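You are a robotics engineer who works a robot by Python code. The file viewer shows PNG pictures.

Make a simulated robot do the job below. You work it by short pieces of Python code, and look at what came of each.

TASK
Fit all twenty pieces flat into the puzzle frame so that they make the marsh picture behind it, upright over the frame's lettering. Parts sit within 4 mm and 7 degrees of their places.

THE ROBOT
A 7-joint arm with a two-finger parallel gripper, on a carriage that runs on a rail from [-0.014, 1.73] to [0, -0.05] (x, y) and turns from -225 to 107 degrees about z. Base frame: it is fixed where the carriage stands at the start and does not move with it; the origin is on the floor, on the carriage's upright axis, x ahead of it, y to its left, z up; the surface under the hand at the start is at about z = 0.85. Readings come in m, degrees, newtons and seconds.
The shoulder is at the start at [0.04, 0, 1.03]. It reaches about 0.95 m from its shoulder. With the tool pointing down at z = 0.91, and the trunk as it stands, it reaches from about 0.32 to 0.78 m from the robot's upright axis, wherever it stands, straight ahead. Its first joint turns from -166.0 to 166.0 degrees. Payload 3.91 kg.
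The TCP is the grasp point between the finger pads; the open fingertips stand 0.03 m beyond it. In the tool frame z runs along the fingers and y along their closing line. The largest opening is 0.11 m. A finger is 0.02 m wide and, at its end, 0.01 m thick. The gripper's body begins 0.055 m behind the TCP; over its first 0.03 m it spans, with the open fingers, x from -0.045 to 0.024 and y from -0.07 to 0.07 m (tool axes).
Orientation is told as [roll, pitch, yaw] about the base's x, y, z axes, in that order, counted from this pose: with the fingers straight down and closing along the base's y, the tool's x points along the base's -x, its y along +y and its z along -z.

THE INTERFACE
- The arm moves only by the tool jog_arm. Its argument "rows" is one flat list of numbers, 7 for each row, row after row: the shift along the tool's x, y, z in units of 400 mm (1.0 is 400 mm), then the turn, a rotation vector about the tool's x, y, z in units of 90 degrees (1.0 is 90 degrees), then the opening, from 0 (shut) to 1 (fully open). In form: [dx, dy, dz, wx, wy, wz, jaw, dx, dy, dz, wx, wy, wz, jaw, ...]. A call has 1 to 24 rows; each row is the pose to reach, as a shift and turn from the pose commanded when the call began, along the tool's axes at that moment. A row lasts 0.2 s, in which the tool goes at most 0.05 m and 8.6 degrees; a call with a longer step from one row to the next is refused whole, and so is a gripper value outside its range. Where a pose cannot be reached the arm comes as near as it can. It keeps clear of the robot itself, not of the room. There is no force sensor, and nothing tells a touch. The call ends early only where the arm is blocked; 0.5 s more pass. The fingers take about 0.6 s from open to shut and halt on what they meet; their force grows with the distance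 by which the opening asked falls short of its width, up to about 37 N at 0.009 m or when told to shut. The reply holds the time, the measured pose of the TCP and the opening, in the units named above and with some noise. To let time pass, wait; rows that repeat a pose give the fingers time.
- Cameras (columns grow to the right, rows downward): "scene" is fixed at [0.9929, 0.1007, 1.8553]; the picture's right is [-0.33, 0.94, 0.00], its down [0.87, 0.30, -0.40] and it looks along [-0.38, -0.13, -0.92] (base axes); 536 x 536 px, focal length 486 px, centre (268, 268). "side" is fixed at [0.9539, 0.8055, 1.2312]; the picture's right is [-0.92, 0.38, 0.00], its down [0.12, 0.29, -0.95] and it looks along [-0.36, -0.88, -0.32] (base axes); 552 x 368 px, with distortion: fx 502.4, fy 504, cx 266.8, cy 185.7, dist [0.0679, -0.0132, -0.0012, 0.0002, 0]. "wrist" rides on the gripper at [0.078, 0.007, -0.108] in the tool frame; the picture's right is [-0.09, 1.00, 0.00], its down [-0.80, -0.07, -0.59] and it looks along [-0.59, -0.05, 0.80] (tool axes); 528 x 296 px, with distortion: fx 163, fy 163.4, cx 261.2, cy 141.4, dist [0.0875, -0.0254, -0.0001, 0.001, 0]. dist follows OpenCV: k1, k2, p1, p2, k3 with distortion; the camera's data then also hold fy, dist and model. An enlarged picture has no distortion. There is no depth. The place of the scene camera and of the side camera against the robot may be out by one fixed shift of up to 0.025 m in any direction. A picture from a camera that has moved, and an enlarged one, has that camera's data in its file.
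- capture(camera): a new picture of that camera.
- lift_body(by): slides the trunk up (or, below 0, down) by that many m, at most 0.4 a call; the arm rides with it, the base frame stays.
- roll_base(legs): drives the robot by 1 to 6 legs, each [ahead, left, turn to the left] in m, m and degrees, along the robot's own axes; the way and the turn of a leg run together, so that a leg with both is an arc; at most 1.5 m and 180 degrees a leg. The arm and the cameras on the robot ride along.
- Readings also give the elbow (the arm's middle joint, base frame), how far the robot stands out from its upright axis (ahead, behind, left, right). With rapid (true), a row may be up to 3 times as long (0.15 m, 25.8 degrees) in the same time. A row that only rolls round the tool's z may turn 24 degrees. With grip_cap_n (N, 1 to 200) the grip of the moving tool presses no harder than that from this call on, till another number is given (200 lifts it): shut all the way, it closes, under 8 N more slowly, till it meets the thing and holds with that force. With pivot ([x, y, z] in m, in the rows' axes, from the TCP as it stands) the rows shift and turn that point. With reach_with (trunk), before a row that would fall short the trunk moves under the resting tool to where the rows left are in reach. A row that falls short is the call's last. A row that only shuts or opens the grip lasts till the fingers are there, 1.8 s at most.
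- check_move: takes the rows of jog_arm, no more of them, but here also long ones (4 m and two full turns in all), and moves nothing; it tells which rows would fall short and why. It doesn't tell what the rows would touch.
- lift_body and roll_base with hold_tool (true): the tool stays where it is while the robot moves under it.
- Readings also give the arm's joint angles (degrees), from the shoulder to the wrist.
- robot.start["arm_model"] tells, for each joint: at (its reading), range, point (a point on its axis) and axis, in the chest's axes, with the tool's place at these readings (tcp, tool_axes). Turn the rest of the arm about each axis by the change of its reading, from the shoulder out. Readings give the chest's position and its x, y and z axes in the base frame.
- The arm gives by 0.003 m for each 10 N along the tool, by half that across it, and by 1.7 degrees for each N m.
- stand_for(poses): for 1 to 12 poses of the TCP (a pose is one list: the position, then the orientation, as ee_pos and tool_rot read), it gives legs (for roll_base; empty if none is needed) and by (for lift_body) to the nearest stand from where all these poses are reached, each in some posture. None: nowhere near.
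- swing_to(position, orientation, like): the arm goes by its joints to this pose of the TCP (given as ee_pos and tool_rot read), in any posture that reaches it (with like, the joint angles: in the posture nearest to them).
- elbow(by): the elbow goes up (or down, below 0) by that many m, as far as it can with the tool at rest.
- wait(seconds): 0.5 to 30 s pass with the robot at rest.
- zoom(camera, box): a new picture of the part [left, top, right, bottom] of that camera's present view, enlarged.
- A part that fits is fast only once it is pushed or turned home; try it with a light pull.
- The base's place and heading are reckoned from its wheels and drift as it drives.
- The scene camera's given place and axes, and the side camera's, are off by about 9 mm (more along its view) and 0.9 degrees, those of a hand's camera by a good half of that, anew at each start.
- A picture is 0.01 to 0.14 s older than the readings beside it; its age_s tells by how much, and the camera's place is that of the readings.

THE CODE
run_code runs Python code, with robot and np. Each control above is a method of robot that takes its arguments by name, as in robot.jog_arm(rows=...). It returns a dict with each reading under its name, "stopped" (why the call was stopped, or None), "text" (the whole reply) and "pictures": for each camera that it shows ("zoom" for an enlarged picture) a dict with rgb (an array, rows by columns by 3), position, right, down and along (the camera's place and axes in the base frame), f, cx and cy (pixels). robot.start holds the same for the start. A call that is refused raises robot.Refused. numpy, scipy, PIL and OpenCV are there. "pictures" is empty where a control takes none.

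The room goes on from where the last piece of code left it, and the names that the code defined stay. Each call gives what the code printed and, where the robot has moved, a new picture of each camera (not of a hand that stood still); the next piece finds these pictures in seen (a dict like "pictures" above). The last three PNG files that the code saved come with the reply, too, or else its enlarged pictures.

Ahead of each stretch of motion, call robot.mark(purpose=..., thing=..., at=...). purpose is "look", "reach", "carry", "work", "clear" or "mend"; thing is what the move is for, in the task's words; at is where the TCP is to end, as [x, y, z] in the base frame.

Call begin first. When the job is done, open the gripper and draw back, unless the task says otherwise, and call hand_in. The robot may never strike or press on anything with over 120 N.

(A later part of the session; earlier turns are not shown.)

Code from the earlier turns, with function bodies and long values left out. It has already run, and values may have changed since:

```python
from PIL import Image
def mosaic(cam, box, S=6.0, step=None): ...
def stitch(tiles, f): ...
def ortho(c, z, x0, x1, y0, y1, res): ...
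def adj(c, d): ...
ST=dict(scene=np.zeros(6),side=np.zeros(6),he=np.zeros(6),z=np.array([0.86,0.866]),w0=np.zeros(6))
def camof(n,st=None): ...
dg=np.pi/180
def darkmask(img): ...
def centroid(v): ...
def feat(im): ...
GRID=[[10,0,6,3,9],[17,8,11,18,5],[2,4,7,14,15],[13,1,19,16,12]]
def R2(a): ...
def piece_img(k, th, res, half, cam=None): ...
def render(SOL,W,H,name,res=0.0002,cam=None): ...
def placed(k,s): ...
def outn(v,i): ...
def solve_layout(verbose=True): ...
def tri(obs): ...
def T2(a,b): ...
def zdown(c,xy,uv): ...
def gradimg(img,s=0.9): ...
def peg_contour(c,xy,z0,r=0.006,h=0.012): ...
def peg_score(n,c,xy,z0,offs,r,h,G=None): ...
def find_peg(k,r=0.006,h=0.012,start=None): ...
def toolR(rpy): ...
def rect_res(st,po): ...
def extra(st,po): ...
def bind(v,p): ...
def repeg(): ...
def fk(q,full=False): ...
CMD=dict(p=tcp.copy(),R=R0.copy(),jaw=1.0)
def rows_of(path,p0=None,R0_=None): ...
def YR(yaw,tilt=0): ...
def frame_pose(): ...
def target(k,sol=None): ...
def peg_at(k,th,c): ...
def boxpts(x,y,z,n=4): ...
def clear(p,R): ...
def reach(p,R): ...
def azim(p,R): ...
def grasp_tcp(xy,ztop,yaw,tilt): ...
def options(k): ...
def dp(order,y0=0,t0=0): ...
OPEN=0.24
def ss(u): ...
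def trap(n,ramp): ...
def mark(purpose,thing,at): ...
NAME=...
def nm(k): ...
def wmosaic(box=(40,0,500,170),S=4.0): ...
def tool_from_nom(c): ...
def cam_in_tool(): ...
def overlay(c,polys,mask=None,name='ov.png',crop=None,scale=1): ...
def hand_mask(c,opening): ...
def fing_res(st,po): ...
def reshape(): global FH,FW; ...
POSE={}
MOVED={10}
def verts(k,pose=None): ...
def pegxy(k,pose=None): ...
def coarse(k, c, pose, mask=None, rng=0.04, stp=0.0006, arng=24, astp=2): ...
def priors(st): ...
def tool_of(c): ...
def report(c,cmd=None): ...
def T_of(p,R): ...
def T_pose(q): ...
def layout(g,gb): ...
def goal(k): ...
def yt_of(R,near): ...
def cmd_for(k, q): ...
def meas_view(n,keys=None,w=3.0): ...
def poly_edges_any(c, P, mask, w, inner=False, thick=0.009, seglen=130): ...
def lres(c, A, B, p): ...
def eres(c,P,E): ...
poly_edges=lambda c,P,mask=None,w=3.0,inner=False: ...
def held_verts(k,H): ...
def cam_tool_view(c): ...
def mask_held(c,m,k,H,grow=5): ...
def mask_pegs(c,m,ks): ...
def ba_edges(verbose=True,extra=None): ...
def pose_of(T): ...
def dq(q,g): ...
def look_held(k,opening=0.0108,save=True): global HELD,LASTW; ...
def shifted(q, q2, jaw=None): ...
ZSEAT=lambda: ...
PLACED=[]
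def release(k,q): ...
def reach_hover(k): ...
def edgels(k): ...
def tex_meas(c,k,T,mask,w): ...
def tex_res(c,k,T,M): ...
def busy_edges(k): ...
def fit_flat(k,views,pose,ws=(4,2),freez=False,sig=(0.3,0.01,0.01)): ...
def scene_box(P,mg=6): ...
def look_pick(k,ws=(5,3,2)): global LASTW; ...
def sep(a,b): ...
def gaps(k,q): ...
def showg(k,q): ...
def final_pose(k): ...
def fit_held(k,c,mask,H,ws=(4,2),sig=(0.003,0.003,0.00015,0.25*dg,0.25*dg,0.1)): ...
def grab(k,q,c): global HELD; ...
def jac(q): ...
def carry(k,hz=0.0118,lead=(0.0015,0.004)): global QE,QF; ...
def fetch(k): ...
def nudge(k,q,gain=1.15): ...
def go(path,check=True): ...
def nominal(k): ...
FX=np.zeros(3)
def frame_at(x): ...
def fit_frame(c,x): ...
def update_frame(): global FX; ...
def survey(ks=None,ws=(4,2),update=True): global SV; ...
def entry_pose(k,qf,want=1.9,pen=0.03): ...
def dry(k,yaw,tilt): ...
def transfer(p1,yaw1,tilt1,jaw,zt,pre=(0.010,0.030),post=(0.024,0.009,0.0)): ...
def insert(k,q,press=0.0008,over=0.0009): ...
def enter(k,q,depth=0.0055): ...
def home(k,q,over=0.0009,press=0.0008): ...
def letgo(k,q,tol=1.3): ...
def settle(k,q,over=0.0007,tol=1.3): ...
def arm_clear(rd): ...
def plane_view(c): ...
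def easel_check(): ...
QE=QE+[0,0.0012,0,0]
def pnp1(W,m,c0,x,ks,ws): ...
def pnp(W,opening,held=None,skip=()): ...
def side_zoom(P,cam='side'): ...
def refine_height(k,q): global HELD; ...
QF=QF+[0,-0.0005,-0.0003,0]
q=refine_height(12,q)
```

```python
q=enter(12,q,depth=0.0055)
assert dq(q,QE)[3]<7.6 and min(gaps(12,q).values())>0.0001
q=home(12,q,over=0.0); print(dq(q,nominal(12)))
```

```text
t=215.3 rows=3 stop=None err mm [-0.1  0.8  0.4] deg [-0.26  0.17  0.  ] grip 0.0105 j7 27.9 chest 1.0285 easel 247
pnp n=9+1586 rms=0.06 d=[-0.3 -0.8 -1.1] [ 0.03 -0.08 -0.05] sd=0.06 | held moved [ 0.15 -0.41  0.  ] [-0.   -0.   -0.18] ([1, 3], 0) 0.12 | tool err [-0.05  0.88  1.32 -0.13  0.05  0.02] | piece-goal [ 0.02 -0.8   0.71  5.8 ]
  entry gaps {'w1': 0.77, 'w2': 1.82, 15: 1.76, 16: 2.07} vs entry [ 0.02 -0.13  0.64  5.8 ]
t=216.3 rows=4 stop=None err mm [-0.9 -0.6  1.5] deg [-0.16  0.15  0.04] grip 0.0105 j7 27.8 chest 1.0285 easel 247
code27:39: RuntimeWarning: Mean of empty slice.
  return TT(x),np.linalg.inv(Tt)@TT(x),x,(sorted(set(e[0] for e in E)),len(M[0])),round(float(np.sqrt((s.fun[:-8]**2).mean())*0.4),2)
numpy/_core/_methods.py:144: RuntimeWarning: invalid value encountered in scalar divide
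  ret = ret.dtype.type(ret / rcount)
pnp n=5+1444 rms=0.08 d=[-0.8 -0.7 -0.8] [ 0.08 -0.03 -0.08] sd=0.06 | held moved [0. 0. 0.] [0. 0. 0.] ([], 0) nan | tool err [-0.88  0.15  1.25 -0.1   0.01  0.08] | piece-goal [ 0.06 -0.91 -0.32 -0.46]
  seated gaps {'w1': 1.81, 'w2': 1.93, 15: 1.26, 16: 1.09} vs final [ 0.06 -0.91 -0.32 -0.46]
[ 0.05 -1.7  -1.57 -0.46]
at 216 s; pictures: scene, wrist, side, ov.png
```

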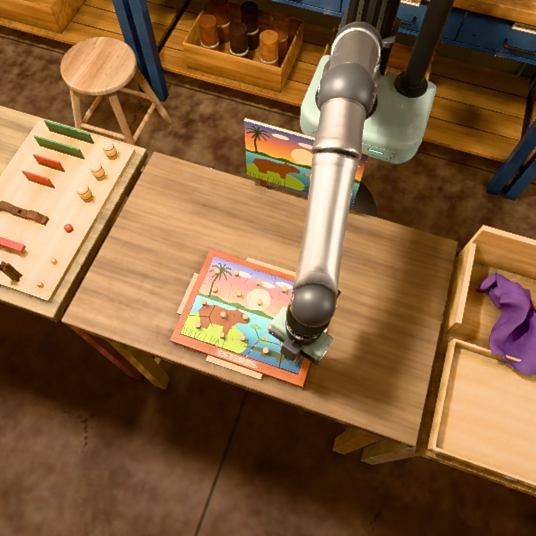

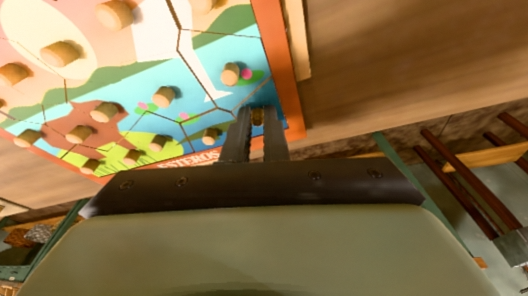

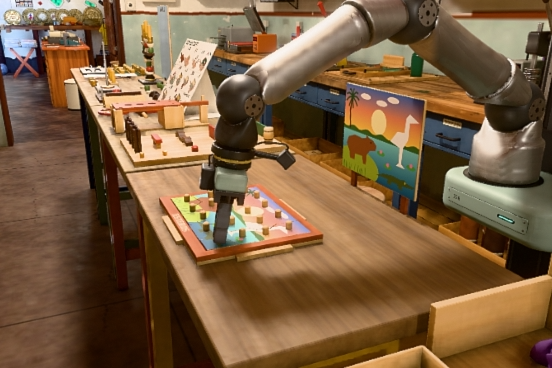

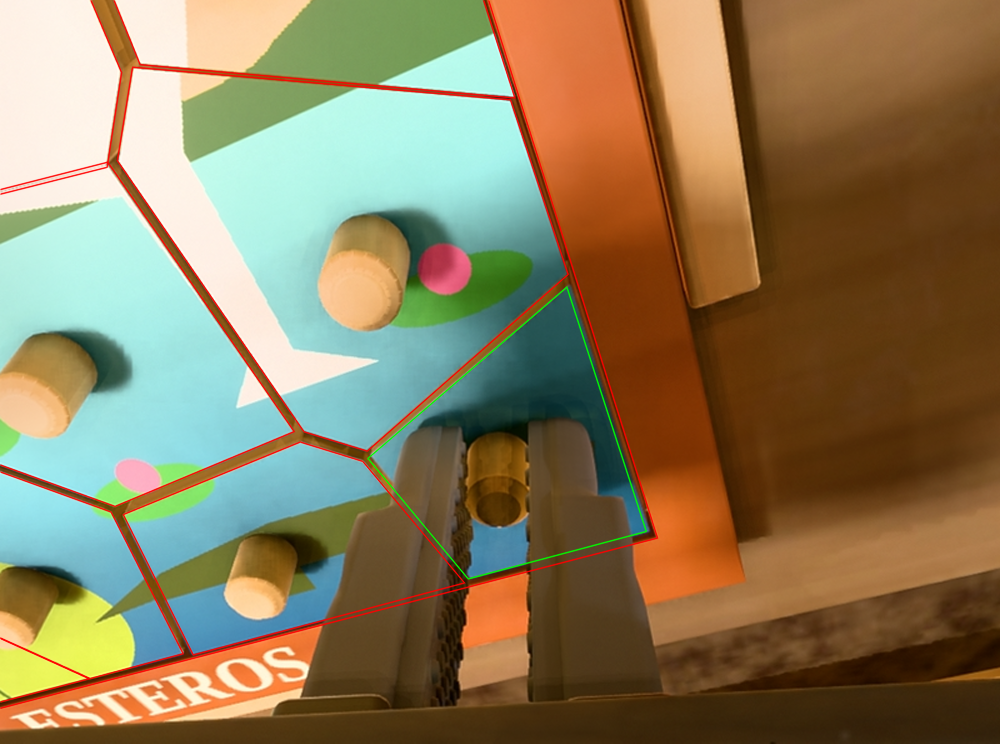

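```python
p=CMD['p'].copy(); y,t=CMD['yaw'],CMD['tilt']; end=np.array([0.57,0.2,1.06]); a_=p+[0,0,0.03]
path=[(p,y,t,OPEN),(p+[0,0,0.010],y,t,OPEN),(a_,y,t,OPEN)]
for u in trap(9,2): path.append((np.r_[a_[:2]+(end-a_)[:2]*ss(u),a_[2]+(end-a_)[2]*(1-(1-u)**2)],y*(1-u),t*(1-u),OPEN+(1-OPEN)*ss(u)))
mark('clear',nm(12),end); go(path)
POSE[12]=np.r_[q[:3],ZSEAT()]; MOVED.add(12); PLACED.append(12)
survey(); Image.fromarray(SV['rgb']).save('sv.png')
SD=adj(stitch(mosaic('side',[155,175,330,268]),503*6),ST['side']); Image.fromarray(SD['rgb']).resize((SD['rgb'].shape[1]*3//2,SD['rgb'].shape[0]*3//2),Image.BICUBIC).save('sd.png')
ms=mask_pegs(SV,np.full(SV['rgb'].shape[:2],255,np.uint8),PLACED); md=mask_pegs(SD,np.full(SD['rgb'].shape[:2],255,np.uint8),PLACED)
for k in sum(GRID,[]):
    q3,n,e=fit_flat(k,[(SV,ms),(SD,md)],POSE[k],ws=(3,2),freez=True,sig=(2*dg,0.002,0.002)); d=dq(q3,nominal(k)); print(k,NAME[k],n,e,d,'off',round(float(np.hypot(d[1],d[2])),1))
print('frame',FX*[1/dg,1000,1000],'easel',easel_check())
cc=camof('scene'); Image.fromarray(ortho(SV,ZSEAT(),0.56,0.80,-0.185,0.135,0.00025)).save('top.png')
```

```text
t=219.4 rows=12 stop=None err mm [ 0.8  0.1 -1.3] deg [ 0.2 -0.  -0.1] grip 0.1094 j7 25.8 chest 1.0288 easel 157
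 survey 12 [(0, 57)] 75 0.05 moved [-0.15 -0.37  0.79] vs true place [-0.09 -2.07 -0.79] 
10 palm crown [(0, 263), (0, 175)] 0.03 [ 0.18 -0.25  0.1   0.08] off 0.3
0 left cloud [(0, 125), (0, 48)] 0.04 [ 0.08 -0.32  0.18  0.06] off 0.4
6 middle cloud [(0, 102), (0, 86)] 0.06 [ 0.43  0.22 -0.51  0.09] off 0.6
3 right cloud [(0, 97), (0, 59)] 0.04 [-0.08 -0.24 -1.01  0.13] off 1.0
9 bird's head [(0, 80), (0, 80)] 0.04 [-0.02 -0.27 -0.54  0.12] off 0.6
17 palm trunk [(0, 152), (0, 125)] 0.02 [ 1.37 -1.37  0.19  0.08] off 1.4
8 hills left of the sun [(0, 81), (0, 62)] 0.03 [ 0.42 -1.53 -0.57  0.09] off 1.6
11 sun [(0, 111), (0, 92)] 0.03 [ 0.36 -0.96 -1.11  0.09] off 1.5
18 bird's body [(0, 53), (0, 25)] 0.03 [ 0.29 -1.   -2.37  0.11] off 2.6
5 right hills [(0, 79), (0, 56)] 0.03 [ 0.22 -1.3  -0.46  0.09] off 1.4
2 capybara's rump [(0, 122), (0, 105)] 0.03 [ 0.47 -2.07  0.21  0.07] off 2.1
4 capybara's body [(0, 103), (0, 79)] 0.03 [ 0.57 -2.    0.46  0.11] off 2.1
7 capybara's head [(0, 181), (0, 130)] 0.04 [ 0.25 -1.83 -0.16  0.1 ] off 1.8
14 water lilies [(0, 222), (0, 220)] 0.02 [ 0.32 -2.32 -1.48  0.06] off 2.8
15 bird's leg [(0, 192), (0, 173)] 0.02 [ 0.47 -2.33 -0.91  0.07] off 2.5
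13 left grass [(0, 315), (0, 297)] 0.05 [-0.04 -1.58 -0.08  0.14] off 1.6
1 middle grass [(0, 215), (0, 192)] 0.06 [-0.04 -1.93 -1.28  0.15] off 2.3
19 shore and caiman's tail [(0, 113), (0, 112)] 0.03 [ 0.12 -1.96 -2.29  0.11] off 3.0
16 caiman's body [(0, 157), (0, 128)] 0.04 [ 0.3  -1.   -1.52  0.09] off 1.8
12 caiman's head [(0, 58), (0, 35)] 0.07 [-0.02 -2.04 -0.79  0.05] off 2.2
frame [-0.0056 -0.5589 -0.3096] easel ((-0.03778439909564213, -0.11553876342514968), 0.5577594973400105)
at 219 s; pictures: scene, wrist, side, sv.png, sd.png, top.png
```

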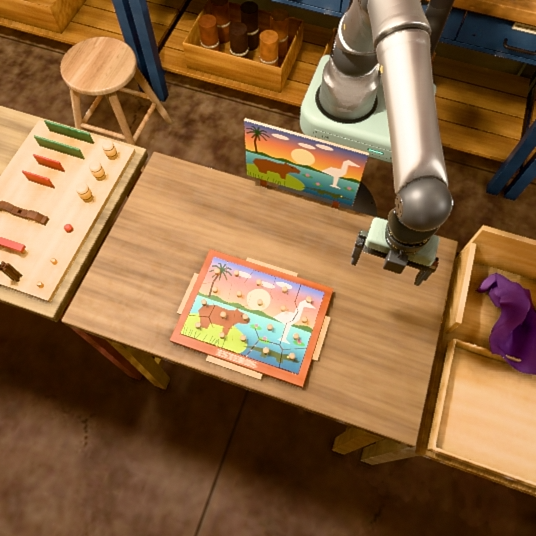

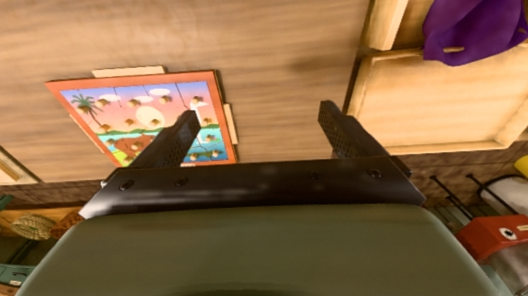

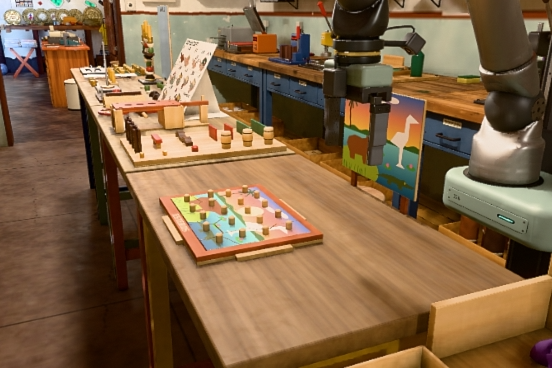

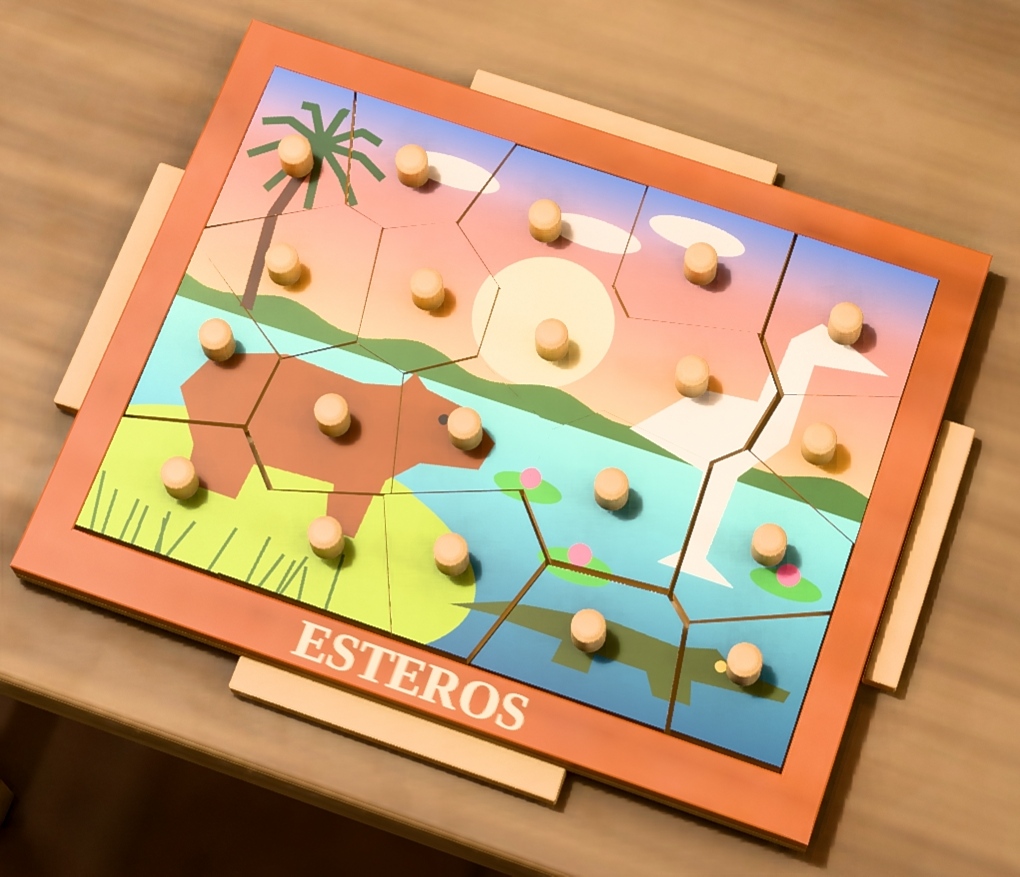

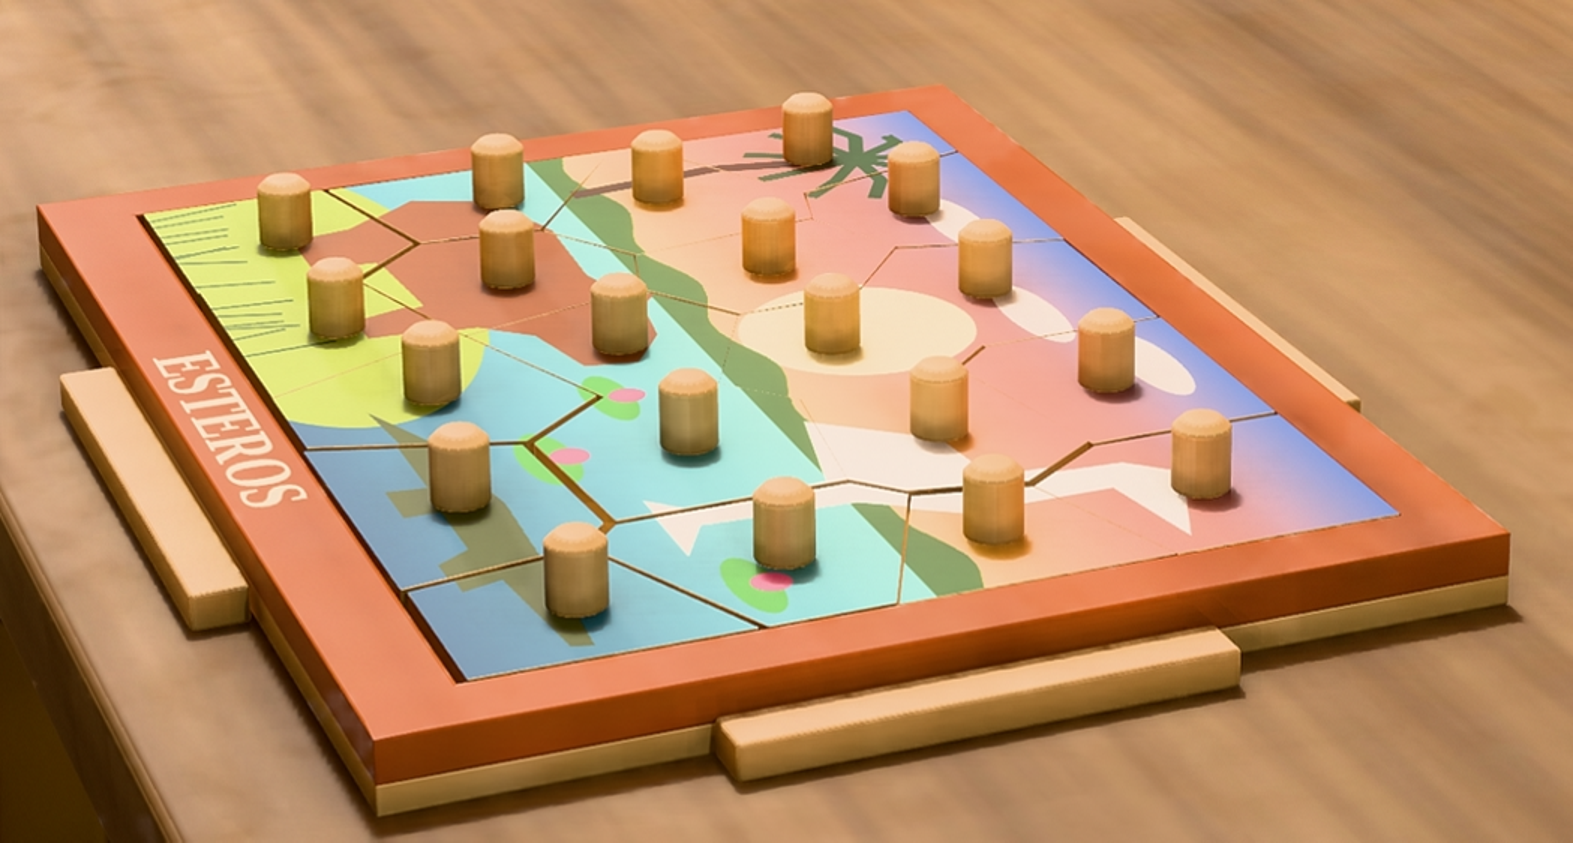

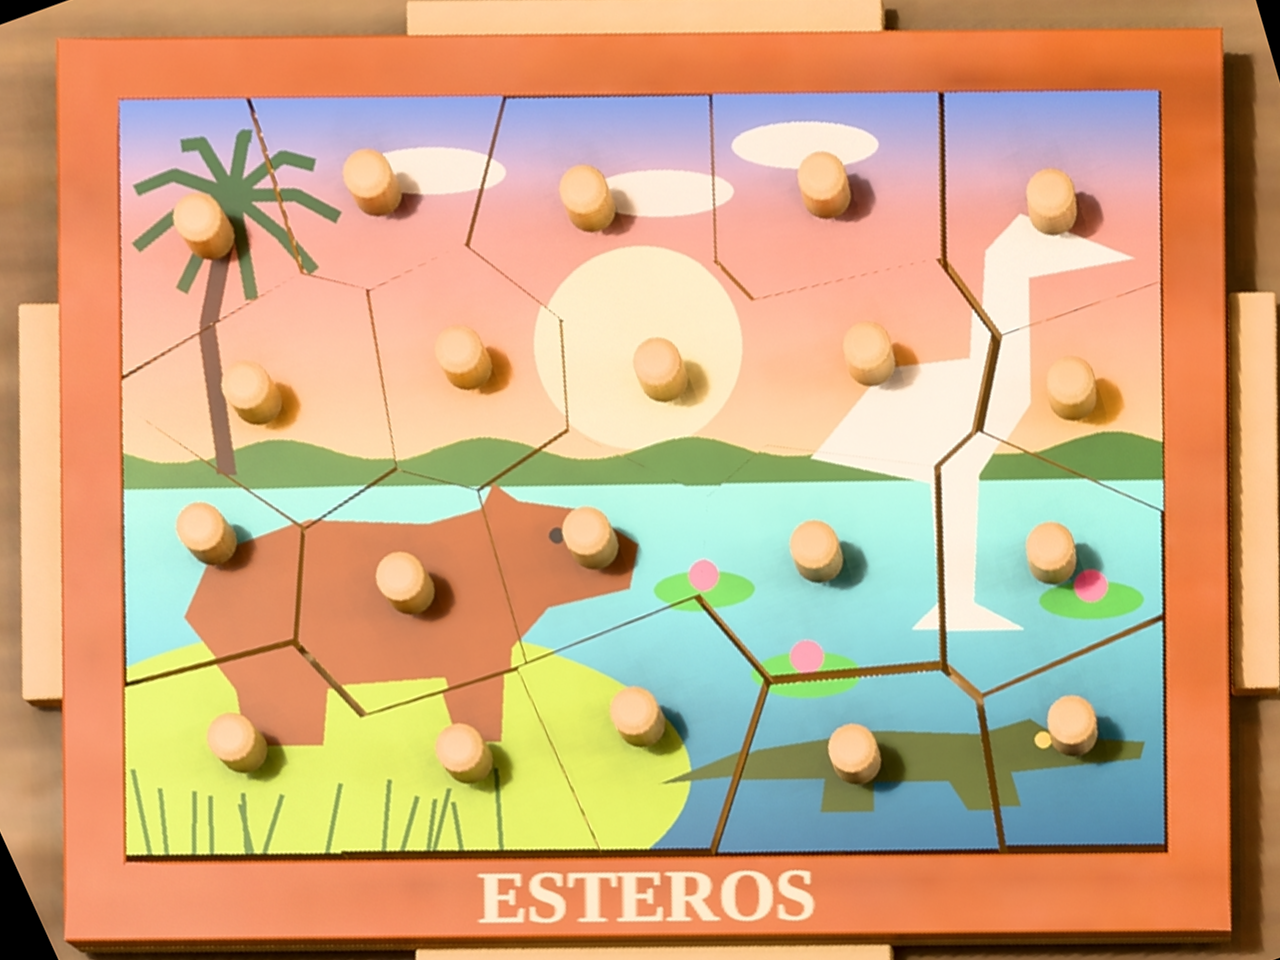

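Request:
hand_in()

```text
Handed in.
```

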